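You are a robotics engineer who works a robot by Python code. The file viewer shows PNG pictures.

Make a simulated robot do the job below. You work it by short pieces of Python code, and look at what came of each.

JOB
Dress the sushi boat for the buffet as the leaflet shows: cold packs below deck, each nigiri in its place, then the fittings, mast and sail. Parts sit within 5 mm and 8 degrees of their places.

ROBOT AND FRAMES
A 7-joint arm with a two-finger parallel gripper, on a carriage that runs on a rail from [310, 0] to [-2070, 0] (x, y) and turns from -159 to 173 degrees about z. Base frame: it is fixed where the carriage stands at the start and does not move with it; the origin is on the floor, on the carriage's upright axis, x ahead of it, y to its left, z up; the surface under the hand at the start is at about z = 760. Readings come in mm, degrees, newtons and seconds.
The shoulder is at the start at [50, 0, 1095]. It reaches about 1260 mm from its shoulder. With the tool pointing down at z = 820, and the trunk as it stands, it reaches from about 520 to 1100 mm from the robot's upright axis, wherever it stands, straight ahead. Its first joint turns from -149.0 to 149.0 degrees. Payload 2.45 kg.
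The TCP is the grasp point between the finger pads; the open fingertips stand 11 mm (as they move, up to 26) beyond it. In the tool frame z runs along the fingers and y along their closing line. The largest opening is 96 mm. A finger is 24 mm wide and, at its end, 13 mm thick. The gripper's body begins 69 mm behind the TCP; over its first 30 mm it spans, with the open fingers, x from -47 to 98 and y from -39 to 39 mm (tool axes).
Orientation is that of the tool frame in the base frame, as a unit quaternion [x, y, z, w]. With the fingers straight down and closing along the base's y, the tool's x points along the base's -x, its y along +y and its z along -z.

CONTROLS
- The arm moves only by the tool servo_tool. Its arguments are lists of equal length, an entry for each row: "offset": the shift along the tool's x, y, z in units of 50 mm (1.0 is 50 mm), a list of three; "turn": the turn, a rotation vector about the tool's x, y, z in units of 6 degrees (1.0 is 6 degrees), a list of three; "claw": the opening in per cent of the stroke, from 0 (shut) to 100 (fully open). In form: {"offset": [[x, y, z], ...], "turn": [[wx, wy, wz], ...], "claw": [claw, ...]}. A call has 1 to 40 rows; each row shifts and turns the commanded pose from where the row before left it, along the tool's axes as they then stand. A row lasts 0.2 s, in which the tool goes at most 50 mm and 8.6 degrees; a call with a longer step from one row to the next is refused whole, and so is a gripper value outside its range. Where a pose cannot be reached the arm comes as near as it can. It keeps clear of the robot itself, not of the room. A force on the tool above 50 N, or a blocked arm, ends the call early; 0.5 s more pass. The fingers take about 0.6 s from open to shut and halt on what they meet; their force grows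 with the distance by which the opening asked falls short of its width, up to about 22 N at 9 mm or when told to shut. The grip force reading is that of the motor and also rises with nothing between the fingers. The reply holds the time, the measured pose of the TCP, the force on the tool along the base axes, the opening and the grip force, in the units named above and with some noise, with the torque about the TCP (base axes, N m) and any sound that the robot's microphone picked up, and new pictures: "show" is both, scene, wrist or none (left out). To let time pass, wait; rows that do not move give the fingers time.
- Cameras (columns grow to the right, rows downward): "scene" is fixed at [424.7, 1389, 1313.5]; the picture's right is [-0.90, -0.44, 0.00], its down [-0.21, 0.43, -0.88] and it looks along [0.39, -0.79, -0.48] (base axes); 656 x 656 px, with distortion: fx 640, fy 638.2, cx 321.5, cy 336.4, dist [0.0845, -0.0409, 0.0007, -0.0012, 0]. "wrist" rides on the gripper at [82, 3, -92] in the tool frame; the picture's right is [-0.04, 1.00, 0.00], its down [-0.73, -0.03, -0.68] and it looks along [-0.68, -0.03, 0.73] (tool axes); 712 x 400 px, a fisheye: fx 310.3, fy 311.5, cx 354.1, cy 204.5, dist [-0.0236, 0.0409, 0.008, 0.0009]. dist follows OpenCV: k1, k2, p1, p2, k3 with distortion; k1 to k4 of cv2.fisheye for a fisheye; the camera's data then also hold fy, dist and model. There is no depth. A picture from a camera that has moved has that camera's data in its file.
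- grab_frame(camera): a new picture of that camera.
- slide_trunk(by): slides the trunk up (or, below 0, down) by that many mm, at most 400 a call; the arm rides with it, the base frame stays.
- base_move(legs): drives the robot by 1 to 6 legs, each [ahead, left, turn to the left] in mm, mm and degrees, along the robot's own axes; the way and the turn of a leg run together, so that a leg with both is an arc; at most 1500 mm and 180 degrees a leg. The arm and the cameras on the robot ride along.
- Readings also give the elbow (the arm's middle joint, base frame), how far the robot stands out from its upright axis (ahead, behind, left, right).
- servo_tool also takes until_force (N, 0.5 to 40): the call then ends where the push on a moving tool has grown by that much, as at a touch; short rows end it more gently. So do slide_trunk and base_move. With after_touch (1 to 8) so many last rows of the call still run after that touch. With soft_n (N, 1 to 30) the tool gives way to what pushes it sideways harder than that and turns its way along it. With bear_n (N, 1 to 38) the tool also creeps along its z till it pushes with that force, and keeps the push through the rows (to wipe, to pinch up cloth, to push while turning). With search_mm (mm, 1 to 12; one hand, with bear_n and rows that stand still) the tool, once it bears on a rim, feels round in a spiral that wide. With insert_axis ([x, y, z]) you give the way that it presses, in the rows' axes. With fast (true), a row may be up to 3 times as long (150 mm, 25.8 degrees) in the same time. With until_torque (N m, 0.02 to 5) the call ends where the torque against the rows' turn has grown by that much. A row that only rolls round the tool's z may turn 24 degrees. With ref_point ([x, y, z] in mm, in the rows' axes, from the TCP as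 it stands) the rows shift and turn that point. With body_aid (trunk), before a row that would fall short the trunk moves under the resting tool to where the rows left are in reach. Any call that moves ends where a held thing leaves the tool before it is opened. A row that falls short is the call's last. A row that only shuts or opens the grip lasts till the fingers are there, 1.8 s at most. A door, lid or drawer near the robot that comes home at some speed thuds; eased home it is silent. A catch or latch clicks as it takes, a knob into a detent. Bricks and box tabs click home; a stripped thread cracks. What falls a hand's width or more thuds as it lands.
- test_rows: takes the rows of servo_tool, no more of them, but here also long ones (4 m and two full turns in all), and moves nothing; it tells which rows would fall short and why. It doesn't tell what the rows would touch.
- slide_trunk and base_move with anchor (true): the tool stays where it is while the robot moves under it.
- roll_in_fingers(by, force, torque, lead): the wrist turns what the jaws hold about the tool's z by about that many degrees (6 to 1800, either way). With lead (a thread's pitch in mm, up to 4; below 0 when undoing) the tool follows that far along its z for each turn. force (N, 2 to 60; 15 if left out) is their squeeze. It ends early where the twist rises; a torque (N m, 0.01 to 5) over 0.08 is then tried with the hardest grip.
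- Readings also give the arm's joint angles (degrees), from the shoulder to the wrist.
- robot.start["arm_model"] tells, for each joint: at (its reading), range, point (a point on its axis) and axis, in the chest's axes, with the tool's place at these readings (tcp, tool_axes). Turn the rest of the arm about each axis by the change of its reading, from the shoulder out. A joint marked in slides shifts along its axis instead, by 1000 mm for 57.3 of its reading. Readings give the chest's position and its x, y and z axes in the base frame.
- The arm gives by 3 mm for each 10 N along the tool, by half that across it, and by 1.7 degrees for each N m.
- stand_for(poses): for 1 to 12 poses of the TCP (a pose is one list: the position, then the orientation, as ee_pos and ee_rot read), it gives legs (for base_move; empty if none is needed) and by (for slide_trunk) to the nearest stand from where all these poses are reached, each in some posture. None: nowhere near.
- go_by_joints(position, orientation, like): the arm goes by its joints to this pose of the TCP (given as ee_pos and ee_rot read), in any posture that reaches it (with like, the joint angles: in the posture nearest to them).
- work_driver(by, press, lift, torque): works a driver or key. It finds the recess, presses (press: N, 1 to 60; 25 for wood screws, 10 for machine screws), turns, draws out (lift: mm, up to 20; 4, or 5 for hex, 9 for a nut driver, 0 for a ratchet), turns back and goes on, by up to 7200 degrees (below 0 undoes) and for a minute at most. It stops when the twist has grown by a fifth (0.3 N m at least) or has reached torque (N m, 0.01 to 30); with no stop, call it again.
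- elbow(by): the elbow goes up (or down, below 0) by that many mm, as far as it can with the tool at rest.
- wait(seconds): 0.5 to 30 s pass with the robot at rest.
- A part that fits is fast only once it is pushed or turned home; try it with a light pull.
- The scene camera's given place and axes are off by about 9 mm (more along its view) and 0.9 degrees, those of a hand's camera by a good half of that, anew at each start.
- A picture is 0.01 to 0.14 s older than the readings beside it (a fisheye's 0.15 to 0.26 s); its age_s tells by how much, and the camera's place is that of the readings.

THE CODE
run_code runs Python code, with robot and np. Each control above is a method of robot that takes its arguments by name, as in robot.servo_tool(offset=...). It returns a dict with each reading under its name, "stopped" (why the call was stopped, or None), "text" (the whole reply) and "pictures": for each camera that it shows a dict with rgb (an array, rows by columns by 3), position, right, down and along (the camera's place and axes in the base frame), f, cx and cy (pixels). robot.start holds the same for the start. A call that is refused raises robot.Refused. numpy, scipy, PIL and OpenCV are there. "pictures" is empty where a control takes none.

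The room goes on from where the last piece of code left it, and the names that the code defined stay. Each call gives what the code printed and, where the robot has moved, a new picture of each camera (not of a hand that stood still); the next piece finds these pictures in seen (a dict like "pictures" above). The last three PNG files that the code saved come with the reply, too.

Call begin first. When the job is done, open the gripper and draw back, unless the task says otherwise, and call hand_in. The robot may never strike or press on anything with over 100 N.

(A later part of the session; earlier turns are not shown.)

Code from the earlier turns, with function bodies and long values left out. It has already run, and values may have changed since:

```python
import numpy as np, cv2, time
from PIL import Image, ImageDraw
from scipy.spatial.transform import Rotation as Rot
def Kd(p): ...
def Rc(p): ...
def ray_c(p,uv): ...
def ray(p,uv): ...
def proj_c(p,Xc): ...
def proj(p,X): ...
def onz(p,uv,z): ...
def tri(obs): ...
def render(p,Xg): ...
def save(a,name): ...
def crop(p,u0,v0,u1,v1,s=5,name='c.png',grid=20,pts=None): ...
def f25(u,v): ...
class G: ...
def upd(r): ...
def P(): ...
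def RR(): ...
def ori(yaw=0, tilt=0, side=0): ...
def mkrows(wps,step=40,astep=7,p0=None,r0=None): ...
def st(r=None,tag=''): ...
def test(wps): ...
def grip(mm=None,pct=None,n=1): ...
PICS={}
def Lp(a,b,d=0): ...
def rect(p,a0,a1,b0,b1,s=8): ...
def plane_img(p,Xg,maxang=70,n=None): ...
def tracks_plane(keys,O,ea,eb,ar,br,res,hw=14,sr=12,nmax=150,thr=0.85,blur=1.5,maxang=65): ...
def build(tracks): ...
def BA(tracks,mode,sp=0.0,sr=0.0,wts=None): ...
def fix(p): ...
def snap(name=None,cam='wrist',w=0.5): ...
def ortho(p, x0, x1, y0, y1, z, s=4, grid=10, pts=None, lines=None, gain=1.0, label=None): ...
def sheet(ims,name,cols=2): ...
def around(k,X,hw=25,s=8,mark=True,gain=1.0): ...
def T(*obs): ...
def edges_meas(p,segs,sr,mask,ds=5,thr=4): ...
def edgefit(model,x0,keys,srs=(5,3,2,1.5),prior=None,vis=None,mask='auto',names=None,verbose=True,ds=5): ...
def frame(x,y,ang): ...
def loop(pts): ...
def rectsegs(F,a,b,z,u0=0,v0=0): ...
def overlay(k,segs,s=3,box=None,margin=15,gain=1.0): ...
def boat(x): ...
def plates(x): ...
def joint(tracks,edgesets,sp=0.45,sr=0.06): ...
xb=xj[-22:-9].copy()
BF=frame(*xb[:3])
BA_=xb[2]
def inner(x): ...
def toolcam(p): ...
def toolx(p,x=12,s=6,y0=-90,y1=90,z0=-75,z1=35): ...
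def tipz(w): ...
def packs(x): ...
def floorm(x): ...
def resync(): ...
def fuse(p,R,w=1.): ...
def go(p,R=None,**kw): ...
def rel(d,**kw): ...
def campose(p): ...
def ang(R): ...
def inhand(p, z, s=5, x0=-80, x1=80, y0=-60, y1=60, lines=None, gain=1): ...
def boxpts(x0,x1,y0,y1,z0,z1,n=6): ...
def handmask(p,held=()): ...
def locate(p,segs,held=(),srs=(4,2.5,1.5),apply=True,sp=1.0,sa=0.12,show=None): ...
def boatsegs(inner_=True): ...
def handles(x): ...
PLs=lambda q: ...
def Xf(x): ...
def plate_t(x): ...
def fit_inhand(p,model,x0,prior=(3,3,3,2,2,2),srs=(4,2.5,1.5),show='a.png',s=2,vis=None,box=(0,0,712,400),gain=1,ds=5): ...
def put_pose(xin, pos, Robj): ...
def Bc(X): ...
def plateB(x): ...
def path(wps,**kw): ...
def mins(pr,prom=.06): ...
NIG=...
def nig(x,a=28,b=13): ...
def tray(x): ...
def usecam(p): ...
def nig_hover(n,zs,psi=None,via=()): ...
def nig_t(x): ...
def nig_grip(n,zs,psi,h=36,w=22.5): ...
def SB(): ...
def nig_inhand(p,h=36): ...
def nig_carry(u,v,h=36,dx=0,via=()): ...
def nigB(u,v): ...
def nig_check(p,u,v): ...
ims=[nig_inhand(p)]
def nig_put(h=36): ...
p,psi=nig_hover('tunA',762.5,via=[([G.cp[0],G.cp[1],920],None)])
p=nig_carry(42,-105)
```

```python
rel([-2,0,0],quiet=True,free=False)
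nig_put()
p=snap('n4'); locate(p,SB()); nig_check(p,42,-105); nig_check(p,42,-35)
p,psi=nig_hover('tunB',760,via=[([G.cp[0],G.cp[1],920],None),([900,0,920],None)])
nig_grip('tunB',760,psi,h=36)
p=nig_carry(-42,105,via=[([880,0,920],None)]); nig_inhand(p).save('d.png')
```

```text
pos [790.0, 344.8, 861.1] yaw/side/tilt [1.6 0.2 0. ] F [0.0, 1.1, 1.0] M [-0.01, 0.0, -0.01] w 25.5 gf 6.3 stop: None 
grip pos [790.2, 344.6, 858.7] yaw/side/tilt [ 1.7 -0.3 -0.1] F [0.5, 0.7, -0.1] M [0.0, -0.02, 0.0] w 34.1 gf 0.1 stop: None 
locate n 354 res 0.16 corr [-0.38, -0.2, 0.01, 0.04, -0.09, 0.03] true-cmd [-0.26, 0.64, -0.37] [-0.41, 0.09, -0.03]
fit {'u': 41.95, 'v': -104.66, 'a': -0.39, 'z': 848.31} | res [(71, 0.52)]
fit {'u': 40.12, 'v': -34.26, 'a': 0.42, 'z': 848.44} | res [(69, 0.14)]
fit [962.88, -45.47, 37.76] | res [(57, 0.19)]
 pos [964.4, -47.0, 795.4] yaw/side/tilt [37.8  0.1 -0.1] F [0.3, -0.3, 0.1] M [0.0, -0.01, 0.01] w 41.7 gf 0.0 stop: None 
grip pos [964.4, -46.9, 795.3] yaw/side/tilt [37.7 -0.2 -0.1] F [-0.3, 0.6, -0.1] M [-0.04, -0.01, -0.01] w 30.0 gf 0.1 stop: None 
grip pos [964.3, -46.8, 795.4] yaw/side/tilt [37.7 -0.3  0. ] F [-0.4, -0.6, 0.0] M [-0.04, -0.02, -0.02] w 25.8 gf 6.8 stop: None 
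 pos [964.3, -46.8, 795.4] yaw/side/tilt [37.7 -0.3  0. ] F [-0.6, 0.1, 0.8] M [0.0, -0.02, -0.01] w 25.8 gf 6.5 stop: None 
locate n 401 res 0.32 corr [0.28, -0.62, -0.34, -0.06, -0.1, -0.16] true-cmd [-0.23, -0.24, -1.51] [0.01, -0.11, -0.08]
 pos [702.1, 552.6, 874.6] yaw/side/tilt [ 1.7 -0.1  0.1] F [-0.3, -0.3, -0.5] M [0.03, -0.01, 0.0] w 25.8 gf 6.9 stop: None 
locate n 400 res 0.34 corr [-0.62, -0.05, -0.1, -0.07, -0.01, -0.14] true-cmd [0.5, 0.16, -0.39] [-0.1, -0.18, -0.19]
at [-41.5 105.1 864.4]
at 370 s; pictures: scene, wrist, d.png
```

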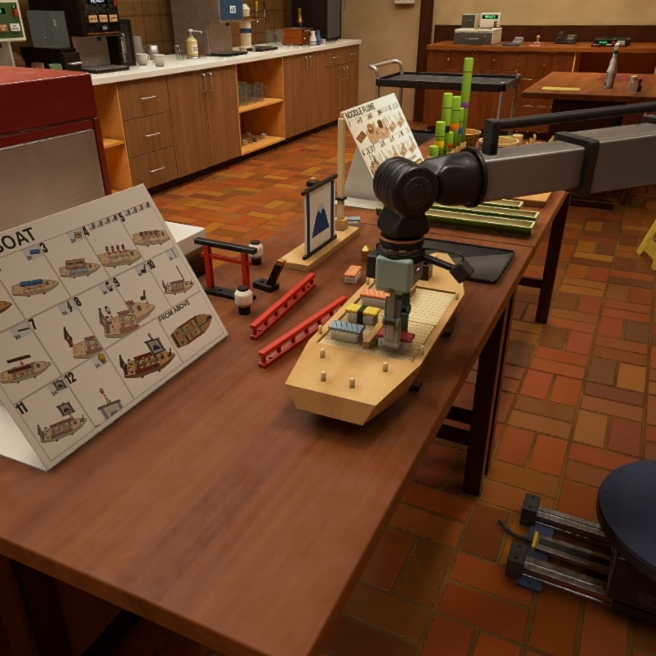

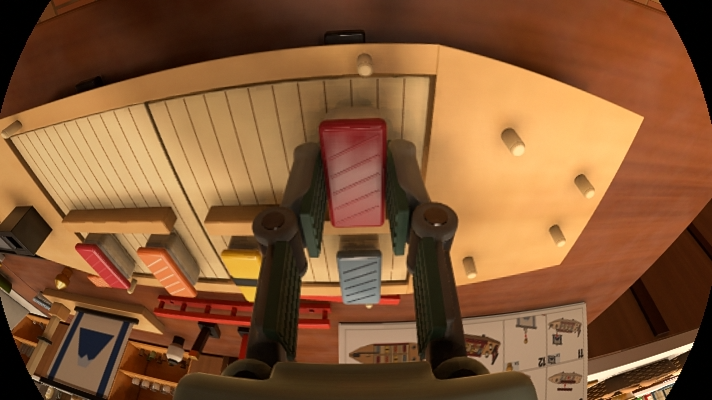

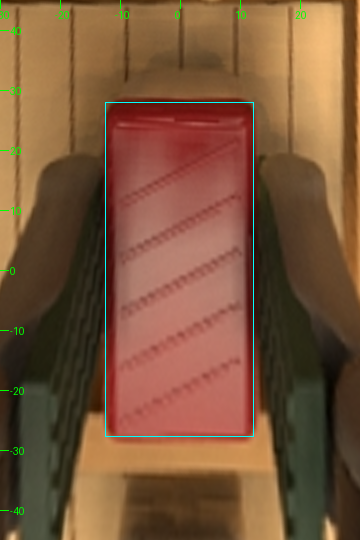

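```python
rel([-2,0,0],quiet=True,free=False)
nig_put()
p=snap('n5'); locate(p,SB()); nig_check(p,-42,105)
p,psi=nig_hover('salB',760,via=[([G.cp[0],G.cp[1],920],None)])
nig_grip('salB',760,psi,h=36)
p=nig_carry(-42,35); nig_inhand(p).save('c.png')
```

```text
pos [700.0, 552.6, 861.5] yaw/side/tilt [ 1.7 -0.1  0.1] F [-0.1, 0.9, 0.4] M [-0.02, 0.0, 0.05] w 25.8 gf 7.0 stop: stopped in row 5: the force on the tool changed by as much as was asked; the commanded pose now lies on the row's line, as far along as the tool got 
grip pos [700.0, 552.6, 861.5] yaw/side/tilt [ 1.7 -0.1  0.1] F [1.3, -0.3, -0.7] M [-0.02, -0.01, -0.05] w 33.9 gf 0.1 stop: None 
locate n 423 res 0.29 corr [-0.63, 0.49, -0.63, -0.1, -0.07, -0.05] true-cmd [-0.24, 0.51, -0.22] [-0.02, -0.13, -0.13]
fit {'u': -40.69, 'v': 105.83, 'a': 0.78, 'z': 848.42} | res [(62, 0.37)]
fit [932.47, 182.0, 98.0] | res [(74, 0.23)]
 pos [931.7, 182.9, 796.3] yaw/side/tilt [98.3 -0.1  0.2] F [0.0, 0.9, -0.1] M [0.0, -0.02, 0.01] w 42.1 gf 0.0 stop: None 
grip pos [931.7, 182.9, 796.2] yaw/side/tilt [98.3 -0.1  0.2] F [-0.5, 0.1, 0.5] M [0.01, 0.01, 0.0] w 29.7 gf 0.0 stop: None 
grip pos [931.7, 182.8, 796.3] yaw/side/tilt [98.3 -0.1  0.2] F [0.0, 0.4, -0.5] M [0.03, -0.03, -0.02] w 26.0 gf 6.3 stop: None 
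 pos [931.7, 182.8, 796.3] yaw/side/tilt [98.3 -0.1  0.2] F [1.0, -0.5, 0.3] M [-0.01, 0.01, 0.0] w 26.0 gf 6.8 stop: None 
locate n 418 res 0.25 corr [-1.38, 0.79, -0.39, 0.25, -0.05, -0.08] true-cmd [-0.43, -0.27, 0.05] [0.0, -0.2, -0.12]
 pos [702.9, 483.1, 874.8] yaw/side/tilt [1.9 0.2 0.2] F [-0.2, 1.3, -0.3] M [-0.02, -0.02, 0.0] w 26.0 gf 6.7 stop: None 
locate n 413 res 0.25 corr [0.26, 0.14, 0.22, -0.03, -0.18, -0.03] true-cmd [-0.29, -0.45, 0.44] [-0.05, 0.06, 0.07]
at [-42.3  34.6 865.2]
at 391 s; pictures: scene, wrist, c.png
```

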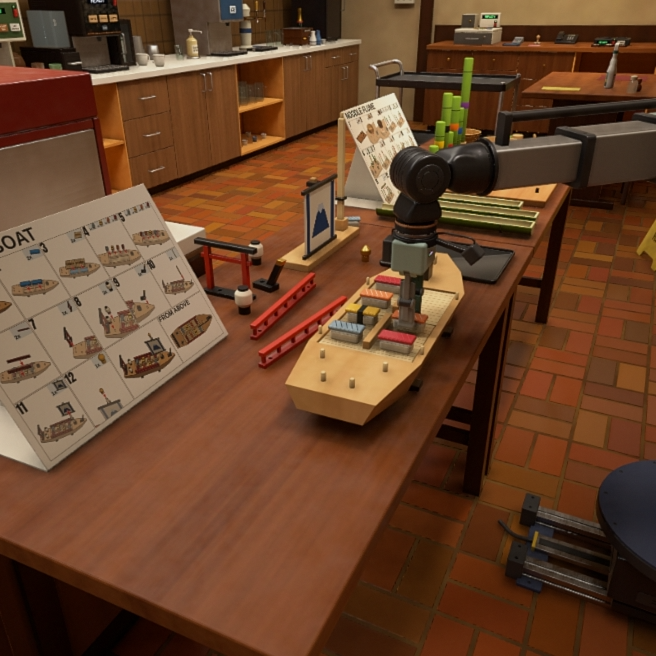

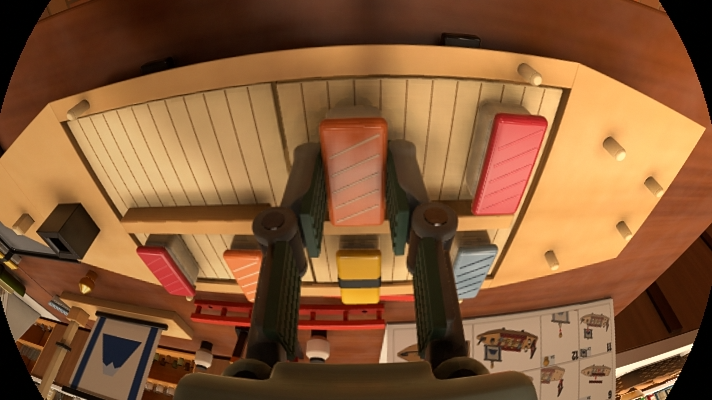

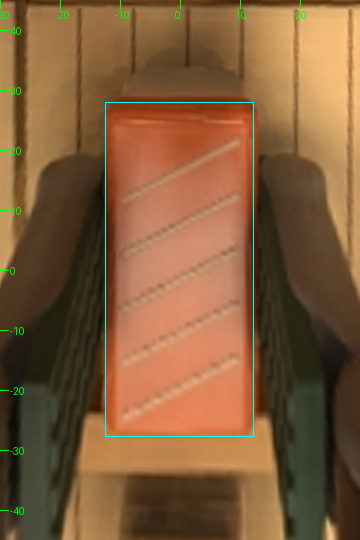

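```python
rel([-0.9,0,0],quiet=True,free=False)
nig_put()
p=snap('n6'); locate(p,SB()); nig_check(p,-42,35)
p,psi=nig_hover('tamB',760,via=[([G.cp[0],G.cp[1],920],None)])
grip(36)
nig_grip('tamB',760,psi,h=38.5)
p=nig_carry(-42,-35,h=38.5); nig_inhand(p,38.5).save('d.png')
```

```text
pos [704.6, 481.0, 862.1] yaw/side/tilt [ 1.9 -0.1 -0.1] F [0.0, -0.1, 0.1] M [-0.02, -0.02, 0.01] w 25.7 gf 6.7 stop: stopped in row 6: the force on the tool changed by as much as was asked; the commanded pose now lies on the row's line, as far along as the tool got 
grip pos [704.6, 481.0, 862.0] yaw/side/tilt [ 1.9 -0.1 -0.1] F [0.1, 0.5, 0.6] M [0.06, 0.0, 0.0] w 34.0 gf 0.0 stop: None 
locate n 459 res 0.24 corr [-1.1, 0.34, -0.0, -0.03, -0.17, -0.03] true-cmd [-1.69, 0.74, -0.22] [0.06, -0.09, -0.08]
fit {'u': -40.03, 'v': 34.78, 'a': -0.3, 'z': 848.43} | res [(60, 0.34)]
fit [914.42, -150.56, 8.8] | res [(73, 0.39)]
grip pos [912.4, -150.2, 835.9] yaw/side/tilt [ 9.1 -0.2 -0.4] F [-0.2, 0.1, 0.6] M [0.0, -0.01, -0.02] w 35.8 gf 0.0 stop: None 
 pos [913.8, -152.3, 797.7] yaw/side/tilt [8.6 0.1 0.1] F [-0.7, 0.7, 0.8] M [0.0, -0.01, -0.01] w 35.8 gf 0.0 stop: None 
grip pos [913.6, -152.3, 798.0] yaw/side/tilt [8.6 0.1 0.1] F [-0.6, 0.3, 1.6] M [0.06, -0.01, -0.01] w 29.8 gf 0.0 stop: None 
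grip pos [913.6, -152.3, 798.2] yaw/side/tilt [8.6 0.1 0.1] F [0.4, 0.6, 0.7] M [0.05, -0.02, 0.01] w 26.0 gf 5.8 stop: None 
 pos [913.6, -152.3, 798.2] yaw/side/tilt [8.6 0.1 0.1] F [0.0, -1.7, 0.5] M [-0.03, 0.02, 0.01] w 26.0 gf 6.4 stop: None 
locate n 425 res 0.35 corr [-0.09, -0.31, -0.34, -0.03, -0.1, -0.08] true-cmd [-0.15, -0.27, 0.1] [-0.03, -0.1, 0.08]
 pos [704.7, 410.8, 874.3] yaw/side/tilt [1.9 0.2 0. ] F [-0.5, -0.3, -0.4] M [-0.01, -0.03, 0.0] w 26.0 gf 6.1 stop: None 
locate n 415 res 0.29 corr [-1.01, -0.19, -1.76, -0.07, -0.01, -0.05] true-cmd [-0.18, 0.03, 0.46] [-0.26, -0.19, 0.14]
at [-42.2 -35.  867.8]
at 415 s; pictures: scene, wrist, d.png
```

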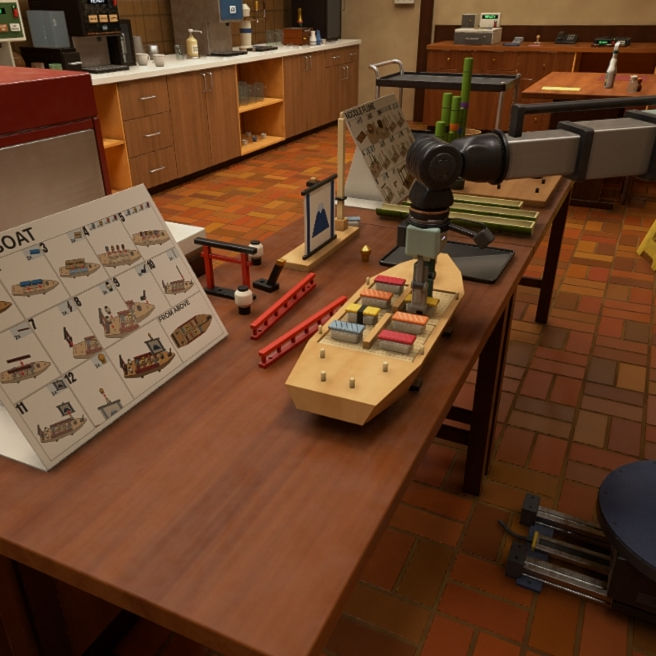

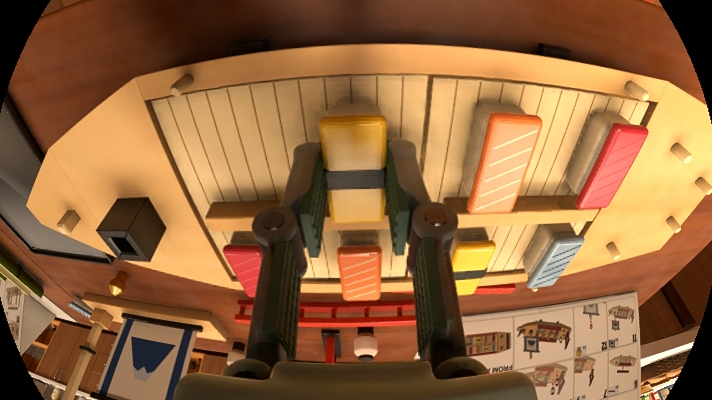

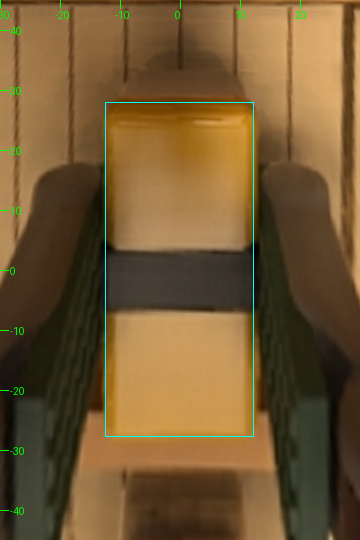

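```python
rel([-1.4,0,0],quiet=True,free=False)
nig_put(38.5)
p=snap('n7'); locate(p,SB()); nig_check(p,-42,-35)
x=NIG['macB']; Rm=ori(x[2],14); zt=Rm.apply([0,0,1])
gm=np.array([x[0],x[1],780.5])-14*zt
G.claw=38/96*100
path([([G.cp[0],G.cp[1],925],None),([900,-170,925],Rm),(gm-zt*110,Rm)],step=35)
p=snap('mB0')
go(gm-zt*45,Rm,step=12,until_force=3)
p=snap('mB'); handmask(p); usecam(p)
y=edgefit(lambda y:nig([y[0],y[1],y[2],783.7,27.8,12.4]),x[:3],[p],srs=(5,3,2),prior=[3,3,3],ds=3)
sheet([ortho(p,1020,1150,-200,-50,778,5,10),ortho('mB0',1020,1150,-200,-50,778,5,10)],'c.png')
```

```text
pos [703.7, 412.6, 863.3] yaw/side/tilt [ 1.9 -0.2  0.2] F [0.7, 0.3, 0.0] M [-0.03, -0.02, 0.02] w 26.0 gf 6.6 stop: stopped in row 6: the force on the tool changed by as much as was asked; the commanded pose now lies on the row's line, as far along as the tool got 
grip pos [703.6, 412.6, 863.3] yaw/side/tilt [ 1.9 -0.3  0.2] F [0.5, -0.7, -1.2] M [-0.02, 0.02, 0.03] w 34.0 gf 0.0 stop: None 
locate n 467 res 0.27 corr [0.08, -0.7, -0.85, -0.09, -0.18, -0.13] true-cmd [-0.38, -0.35, -0.15] [-0.02, -0.18, -0.08]
fit {'u': -41.73, 'v': -34.71, 'a': -1.65, 'z': 848.44} | res [(70, 0.76)]
!! lands off [-3.3 -1.6 -1.6] [-0.   0.4 -0.1]
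 pos [1057.5, -173.0, 899.2] yaw/side/tilt [27.9  0.2 13.6] F [0.4, -0.7, -0.1] M [0.03, 0.03, -0.05] w 38.4 gf 0.0 stop: None 
 pos [1077.0, -163.0, 836.8] yaw/side/tilt [27.8  0.3 14.2] F [0.6, 0.7, -0.2] M [0.0, 0.02, -0.01] w 38.4 gf 0.1 stop: None 
fit [1087.31, -157.68, 27.88] | res [(69, 0.17)]
at 430 s; pictures: scene, wrist, c.png
```

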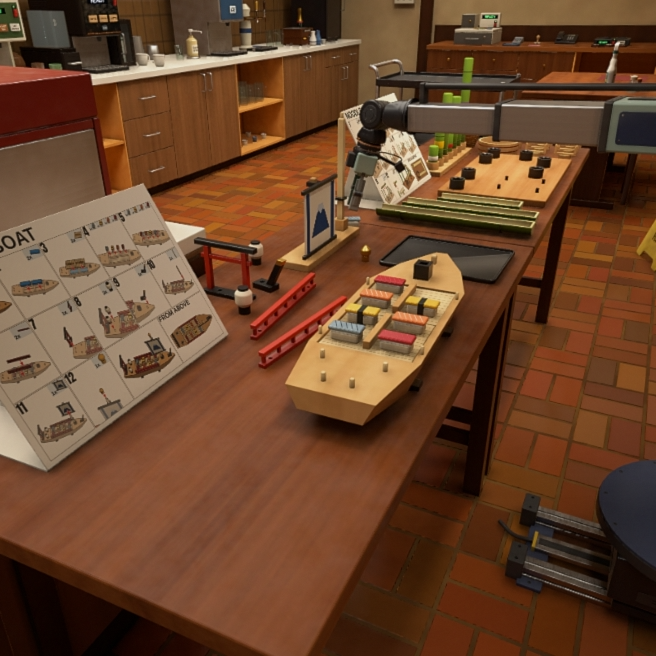

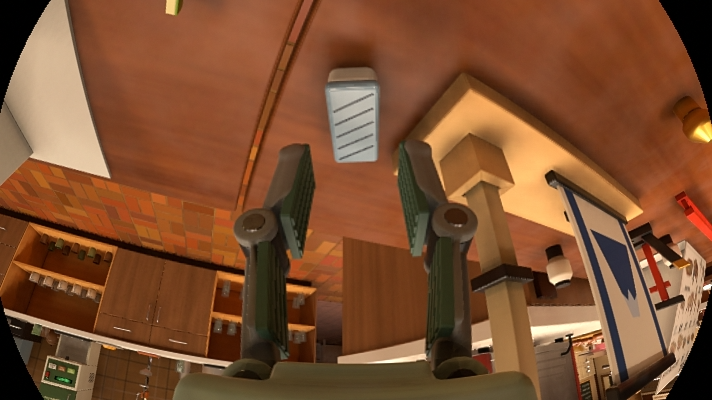

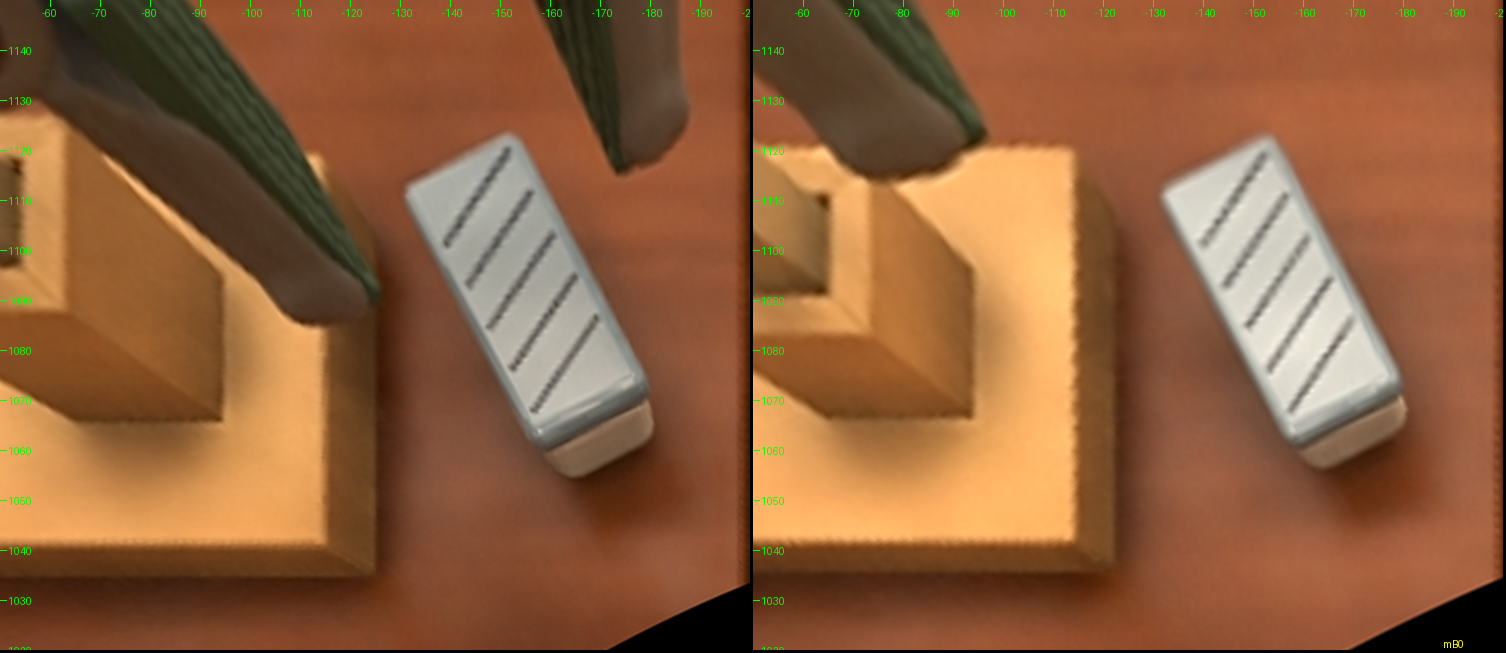

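```python
Rm=ori(y[2],14); zt=Rm.apply([0,0,1]); gm=np.array([y[0],y[1],781.0])-14*zt
r=go(gm,Rm,step=6,until_force=2.5,free=False)
assert not r['stopped']
grip(30); grip(22.5); p=snap('gmB'); st()
# nigiri frame in the tool
def obj_in_tool(p,Xw): 
    c,Rt=campose(p); return Rt.inv().apply(np.array(Xw)-c)
Rtilt=Rot.from_euler('y',14,degrees=True)
def nigT(y_):
    Ro=(ori(0,14).inv()*ori(0,0)); c0=ori(0,14).inv().apply([y_[0],0,y_[1]])
    return [(c0+Ro.apply(a),c0+Ro.apply(b)) for a,b in nig([0,0,0,0,27.8,12.4])]
y0=[14*np.sin(np.radians(14)),783.7-gm[2]]
overlay(toolcam(p),nigT(y0),6).save('d.png')
rel([0,0,6],step=3,quiet=True)
go(G.cp-zt*110,None,step=20,quiet=True)
Rp=ori(BA_,14); t=BF(-42-y0[0],-105,0); hz=gm[2]-760
path([([900,-170,925],None),([t[0],t[1],925],Rp),([t[0],t[1],824.8+hz+14],None)],step=30,astep=6)
p=snap('c'); locate(p,SB(),[(-35,35,-14,14,0,45)])
go([t[0],t[1],824.8+hz+4],Rp,step=4,until_force=3,free=False)
p=snap('c'); c,Rt=locate(p,SB(),[(-35,35,-14,14,0,45)]); print(Bc(c))
sheet([overlay(toolcam(q_),nigT(y0),6) for q_ in (PICS['gmB'],p)],'d.png')
```

```text
pos [1083.3, -159.8, 794.9] yaw/side/tilt [27.7 -0.3 14.2] F [-0.2, -0.4, 0.0] M [-0.02, 0.03, -0.03] w 38.4 gf 0.1 stop: None 
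grip pos [1083.3, -159.7, 794.8] yaw/side/tilt [27.7 -0.3 14.2] F [0.0, -0.6, -0.8] M [-0.04, -0.02, 0.04] w 30.4 gf 0.0 stop: None 
grip pos [1083.3, -159.7, 794.9] yaw/side/tilt [27.7 -0.3 14.2] F [-0.3, 0.6, 0.8] M [-0.03, 0.0, -0.01] w 26.1 gf 6.5 stop: None 
 pos [1083.3, -159.7, 794.9] yaw/side/tilt [27.7 -0.3 14.2] F [0.4, -0.2, -0.3] M [-0.01, 0.01, -0.02] w 26.1 gf 5.9 stop: None 
 pos [701.6, 339.4, 874.2] yaw/side/tilt [ 2.   0.1 13.8] F [-0.8, 0.4, -0.6] M [0.05, 0.0, 0.01] w 26.1 gf 6.1 stop: None 
locate n 367 res 0.31 corr [-0.94, -1.15, -0.83, -0.03, -0.09, -0.06] true-cmd [-0.29, 0.14, -0.73] [-0.04, -0.14, 0.09]
 pos [702.8, 342.9, 865.5] yaw/side/tilt [ 1.7  0.1 13.9] F [-0.4, -0.2, 0.2] M [0.0, 0.03, 0.01] w 26.1 gf 6.9 stop: None 
locate n 342 res 0.36 corr [-0.36, -0.3, -0.67, -0.03, 0.01, 0.08] true-cmd [-0.41, -0.48, 0.08] [0.14, 0.19, -0.04]
[ -45.8 -105.5  863.5]
at 444 s; pictures: scene, wrist, d.png
```

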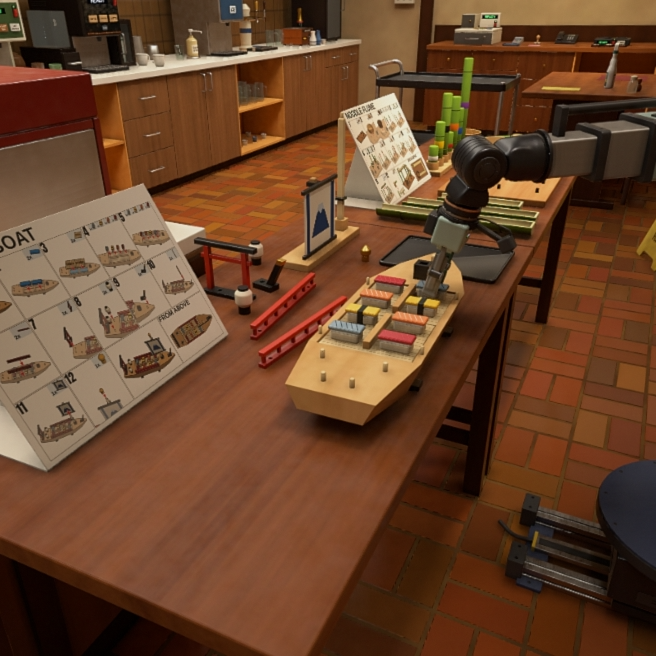

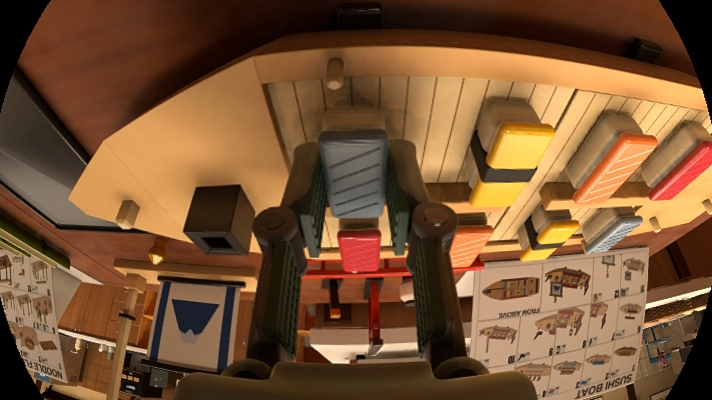

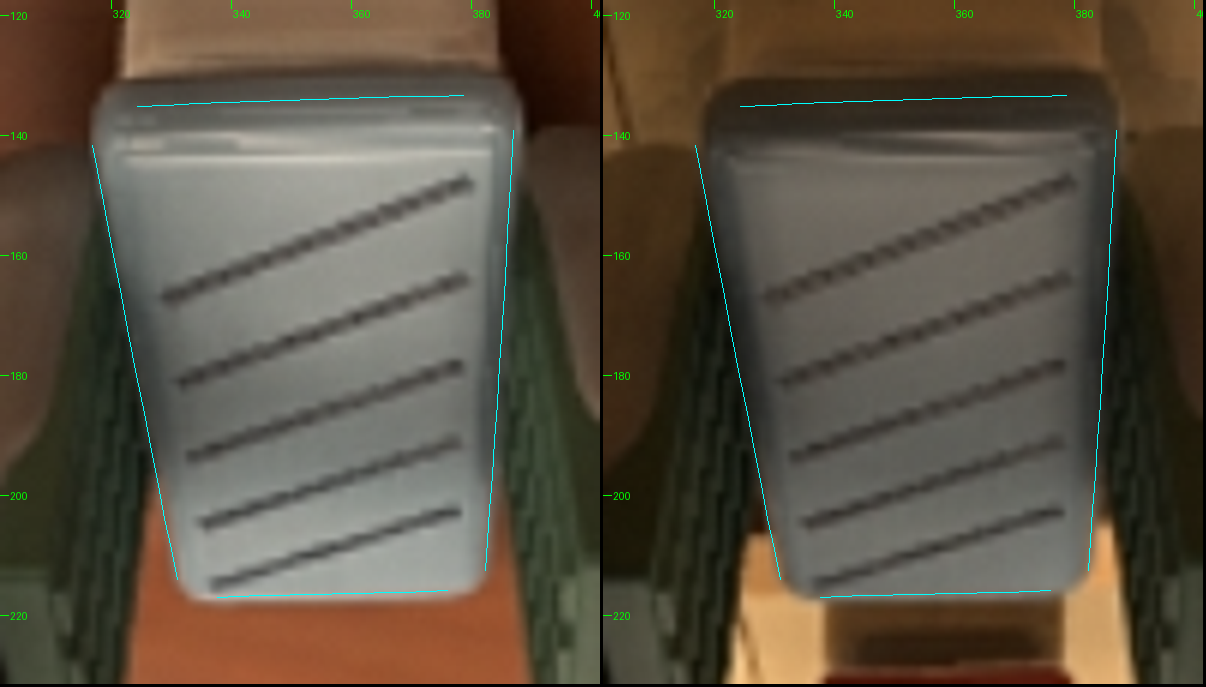

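```python
rel([-0.5,0.3,0],quiet=True,free=False)
nig_put(hz)
grip(96)
go(BF(30,0,945),ori(0,-20)); p=snap('V0'); locate(p,SB())
go(BF(0,-50,945),ori(-88,-20)); p=snap('V1'); locate(p,SB())
go(BF(0,50,945),ori(92,-20)); p=snap('V2'); locate(p,SB())
def orthoB(p,u0,u1,v0,v1,z,s=5,lines=None,gain=1):
    if isinstance(p,str): p=PICS[p]
    vv,uu=np.meshgrid(v1-(np.arange(int((v1-v0)*s))+.5)/s,u1-(np.arange(int((u1-u0)*s))+.5)/s)
    c,s_=np.cos(np.radians(xb[2])),np.sin(np.radians(xb[2]))
    a=render(p,np.stack([xb[0]+c*uu-s_*vv,xb[1]+s_*uu+c*vv,np.full_like(uu,z)],-1)); a=(255*(a/255.)**(1/gain)).astype(np.uint8)
    im=Image.fromarray(a); d=ImageDraw.Draw(im)
    for y in range(int(np.ceil(v0/10))*10,v1,10): d.line([(v1-y)*s,0,(v1-y)*s,6],fill=(0,255,0)); d.text(((v1-y)*s-8,7),str(y),fill=(0,255,0))
    for x in range(int(np.ceil(u0/10))*10,u1,10): d.line([0,(u1-x)*s,6,(u1-x)*s],fill=(0,255,0)); d.text((8,(u1-x)*s-5),str(x),fill=(0,255,0))
    for L in (lines or []): d.line([((v1-q[1])*s-.5,(u1-q[0])*s-.5) for q in L],fill=(0,255,255))
    return im
NT=[(u,v) for u in(42,-42) for v in(105,35,-35,-105)]
LN=sum([rectsegs(frame(u,v,0),28,12.7,0) for u,v in NT],[])
sheet([orthoB(k,-85,85,-135,135,848.3,3.5,LN) for k in('V0','V1','V2')],'c.png',2)
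for u,v in NT: edgefit(nigB(u,v),[u,v,0,848.3],['V0','V1','V2'],srs=(3,2,1.5),prior=[3,3,3,.3],names='u v a z',ds=3)
```

```text
pos [703.8, 343.0, 861.6] yaw/side/tilt [ 1.7  0.1 13.9] F [0.6, 0.3, 0.5] M [0.0, 0.0, -0.01] w 26.1 gf 6.0 stop: stopped in row 5: the force on the tool changed by as much as was asked; the commanded pose now lies on the row's line, as far along as the tool got 
grip pos [703.7, 343.1, 861.6] yaw/side/tilt [ 1.7  0.1 13.9] F [-0.4, 0.6, 0.1] M [0.01, 0.0, -0.01] w 33.9 gf 0.0 stop: None 
grip pos [705.0, 343.5, 916.6] yaw/side/tilt [ 1.7  0.1 13.9] F [0.7, -0.3, -0.1] M [0.0, -0.01, 0.01] w 96.1 gf 0.2 stop: None 
 pos [775.2, 449.1, 945.7] yaw/side/tilt [ -0.1  -0.5 -19.9] F [0.6, 0.3, 0.0] M [-0.02, 0.0, -0.02] w 96.1 gf 0.1 stop: None 
locate n 470 res 0.12 corr [-0.86, 1.41, -0.26, -0.13, 0.01, 0.04] true-cmd [0.54, -0.04, 0.28] [-0.12, -0.03, -0.12]
 pos [747.0, 400.0, 944.2] yaw/side/tilt [-87.9  -0.  -20.1] F [0.9, -0.2, 0.6] M [0.02, 0.0, 0.01] w 96.1 gf 0.1 stop: None 
locate n 343 res 0.16 corr [0.38, -0.21, 0.6, -0.02, -0.04, 0.02] true-cmd [1.0, 1.19, -0.96] [0.07, 0.04, 0.16]
 pos [744.6, 497.1, 946.5] yaw/side/tilt [ 92.2   0.4 -19.7] F [0.2, 0.3, 0.0] M [0.04, 0.0, -0.02] w 96.1 gf 0.1 stop: None 
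locate n 368 res 0.16 corr [0.19, -0.3, 0.72, -0.02, -0.05, 0.1] true-cmd [0.37, -1.35, -0.26] [0.11, 0.14, 0.08]
fit {'u': 42.53, 'v': 105.39, 'a': 0.26, 'z': 848.27} | res [(28, 0.16), (55, 0.17)]
fit {'u': 41.44, 'v': 34.65, 'a': 0.9, 'z': 848.33} | res [(61, 0.52), (67, 0.5), (63, 0.31)]
fit {'u': 41.88, 'v': -35.09, 'a': 0.01, 'z': 848.26} | res [(61, 0.33), (64, 0.26), (65, 0.23)]
fit {'u': 41.64, 'v': -105.69, 'a': 0.13, 'z': 848.32} | res [(18, 0.16), (57, 0.2)]
fit {'u': -42.88, 'v': 105.6, 'a': 0.12, 'z': 848.29} | res [(50, 0.14), (49, 0.38)]
fit {'u': -41.65, 'v': 34.49, 'a': 0.15, 'z': 848.38} | res [(57, 0.26), (64, 0.16), (64, 0.18)]
fit {'u': -42.62, 'v': -35.37, 'a': 0.69, 'z': 848.37} | res [(61, 0.29), (63, 0.38), (54, 0.25)]
fit {'u': -41.07, 'v': -105.3, 'a': -0.37, 'z': 848.23} | res [(58, 0.29), (55, 0.29)]
at 461 s; pictures: scene, wrist, c.png
```

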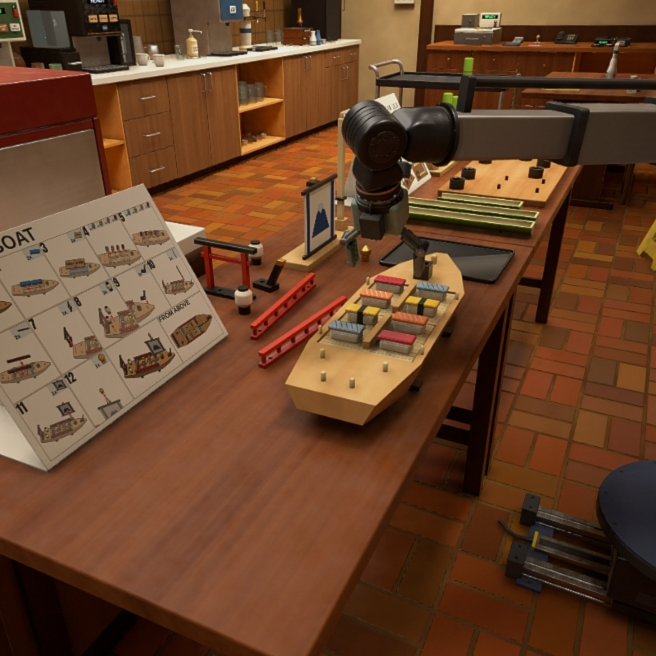

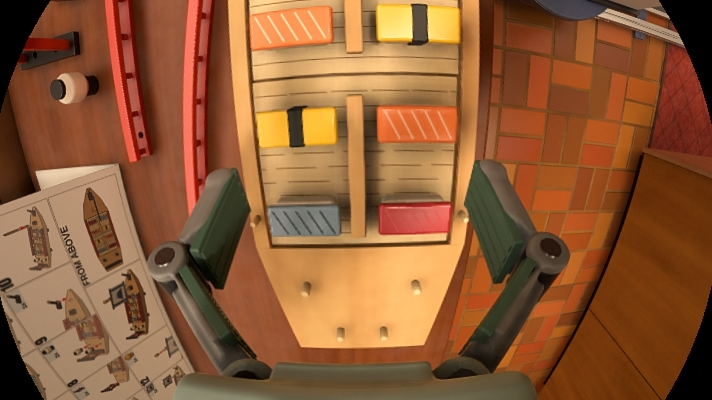

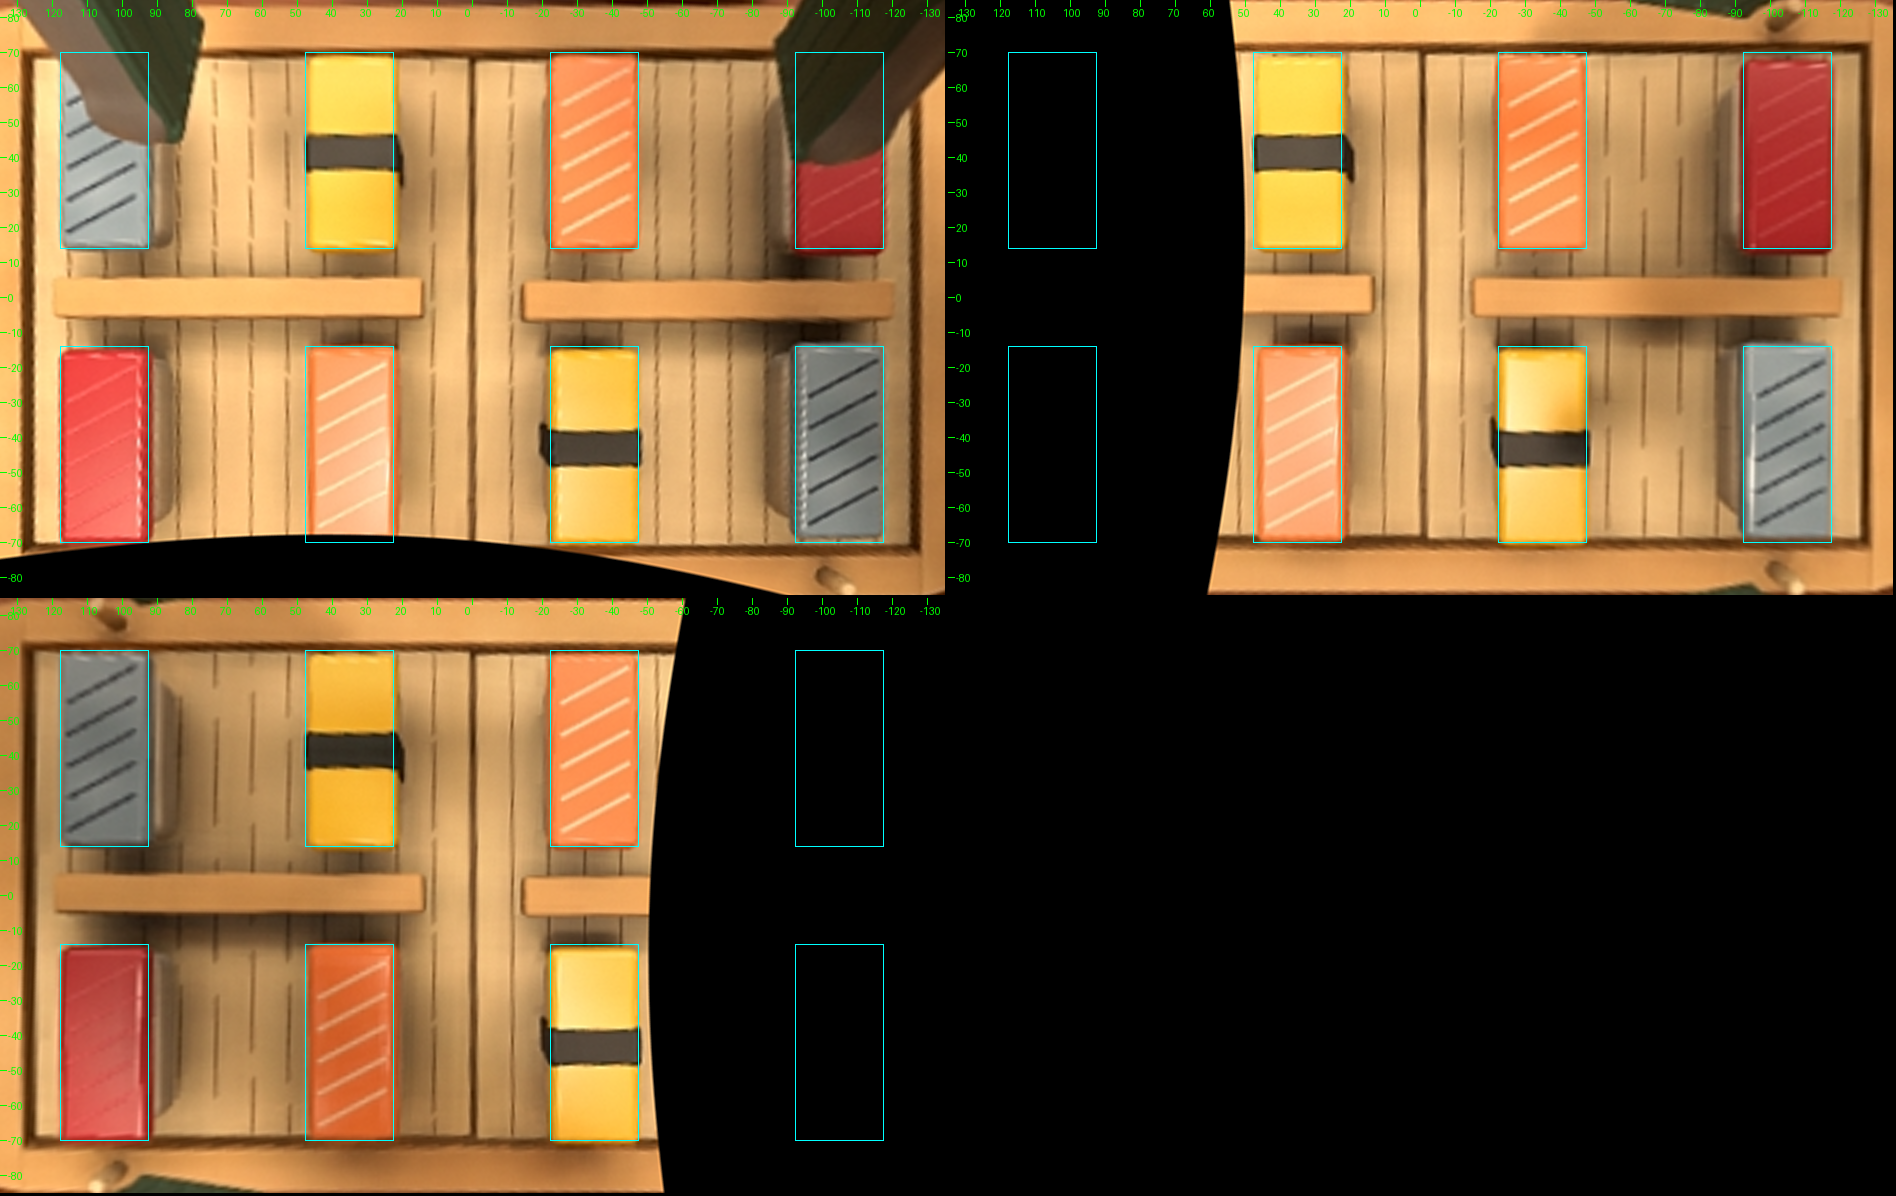

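```python
views={'R0':([900,450,900],ori(0,-5)),'R1':([930,480,900],ori(80,-10)),'R2':([930,380,900],ori(-90,-10)),'R3':([990,360,900],ori(0,0))}
path([([850,480,945],ori(0,0))])
for k,(p_,R_) in views.items():
    go(p_,R_); p=snap(k); handmask(p)
sheet([PICS[k]['rgb'] for k in views],'a.png',2)
sheet([ortho(k,830,1030,200,620,770,3.2,10) for k in ('R0','R1','R2')],'b.png',1)
```

```text
pos [847.8, 480.7, 945.4] yaw/side/tilt [-0.3 -0.2  0.1] F [0.3, 0.0, 0.0] M [-0.01, -0.03, 0.01] w 96.1 gf 0.0 stop: None 
 pos [899.2, 450.5, 900.2] yaw/side/tilt [ 0.3  0.1 -4.9] F [-0.1, 0.8, 0.3] M [0.01, 0.01, 0.0] w 96.1 gf 0.2 stop: None 
 pos [930.4, 480.4, 900.1] yaw/side/tilt [79.9 -0.1 -9.8] F [1.0, 0.6, -0.3] M [0.0, 0.01, 0.02] w 96.1 gf 0.1 stop: None 
 pos [930.0, 379.1, 900.6] yaw/side/tilt [-90.1  -0.   -9.7] F [0.5, -0.1, 0.5] M [0.0, -0.01, -0.04] w 96.1 gf 0.0 stop: None 
 pos [989.8, 359.3, 900.5] yaw/side/tilt [-0.   0.1 -0. ] F [0.0, -0.1, -0.4] M [0.03, 0.0, 0.02] w 96.1 gf 0.1 stop: None
at 479 s; pictures: scene, wrist, a.png, b.png
```

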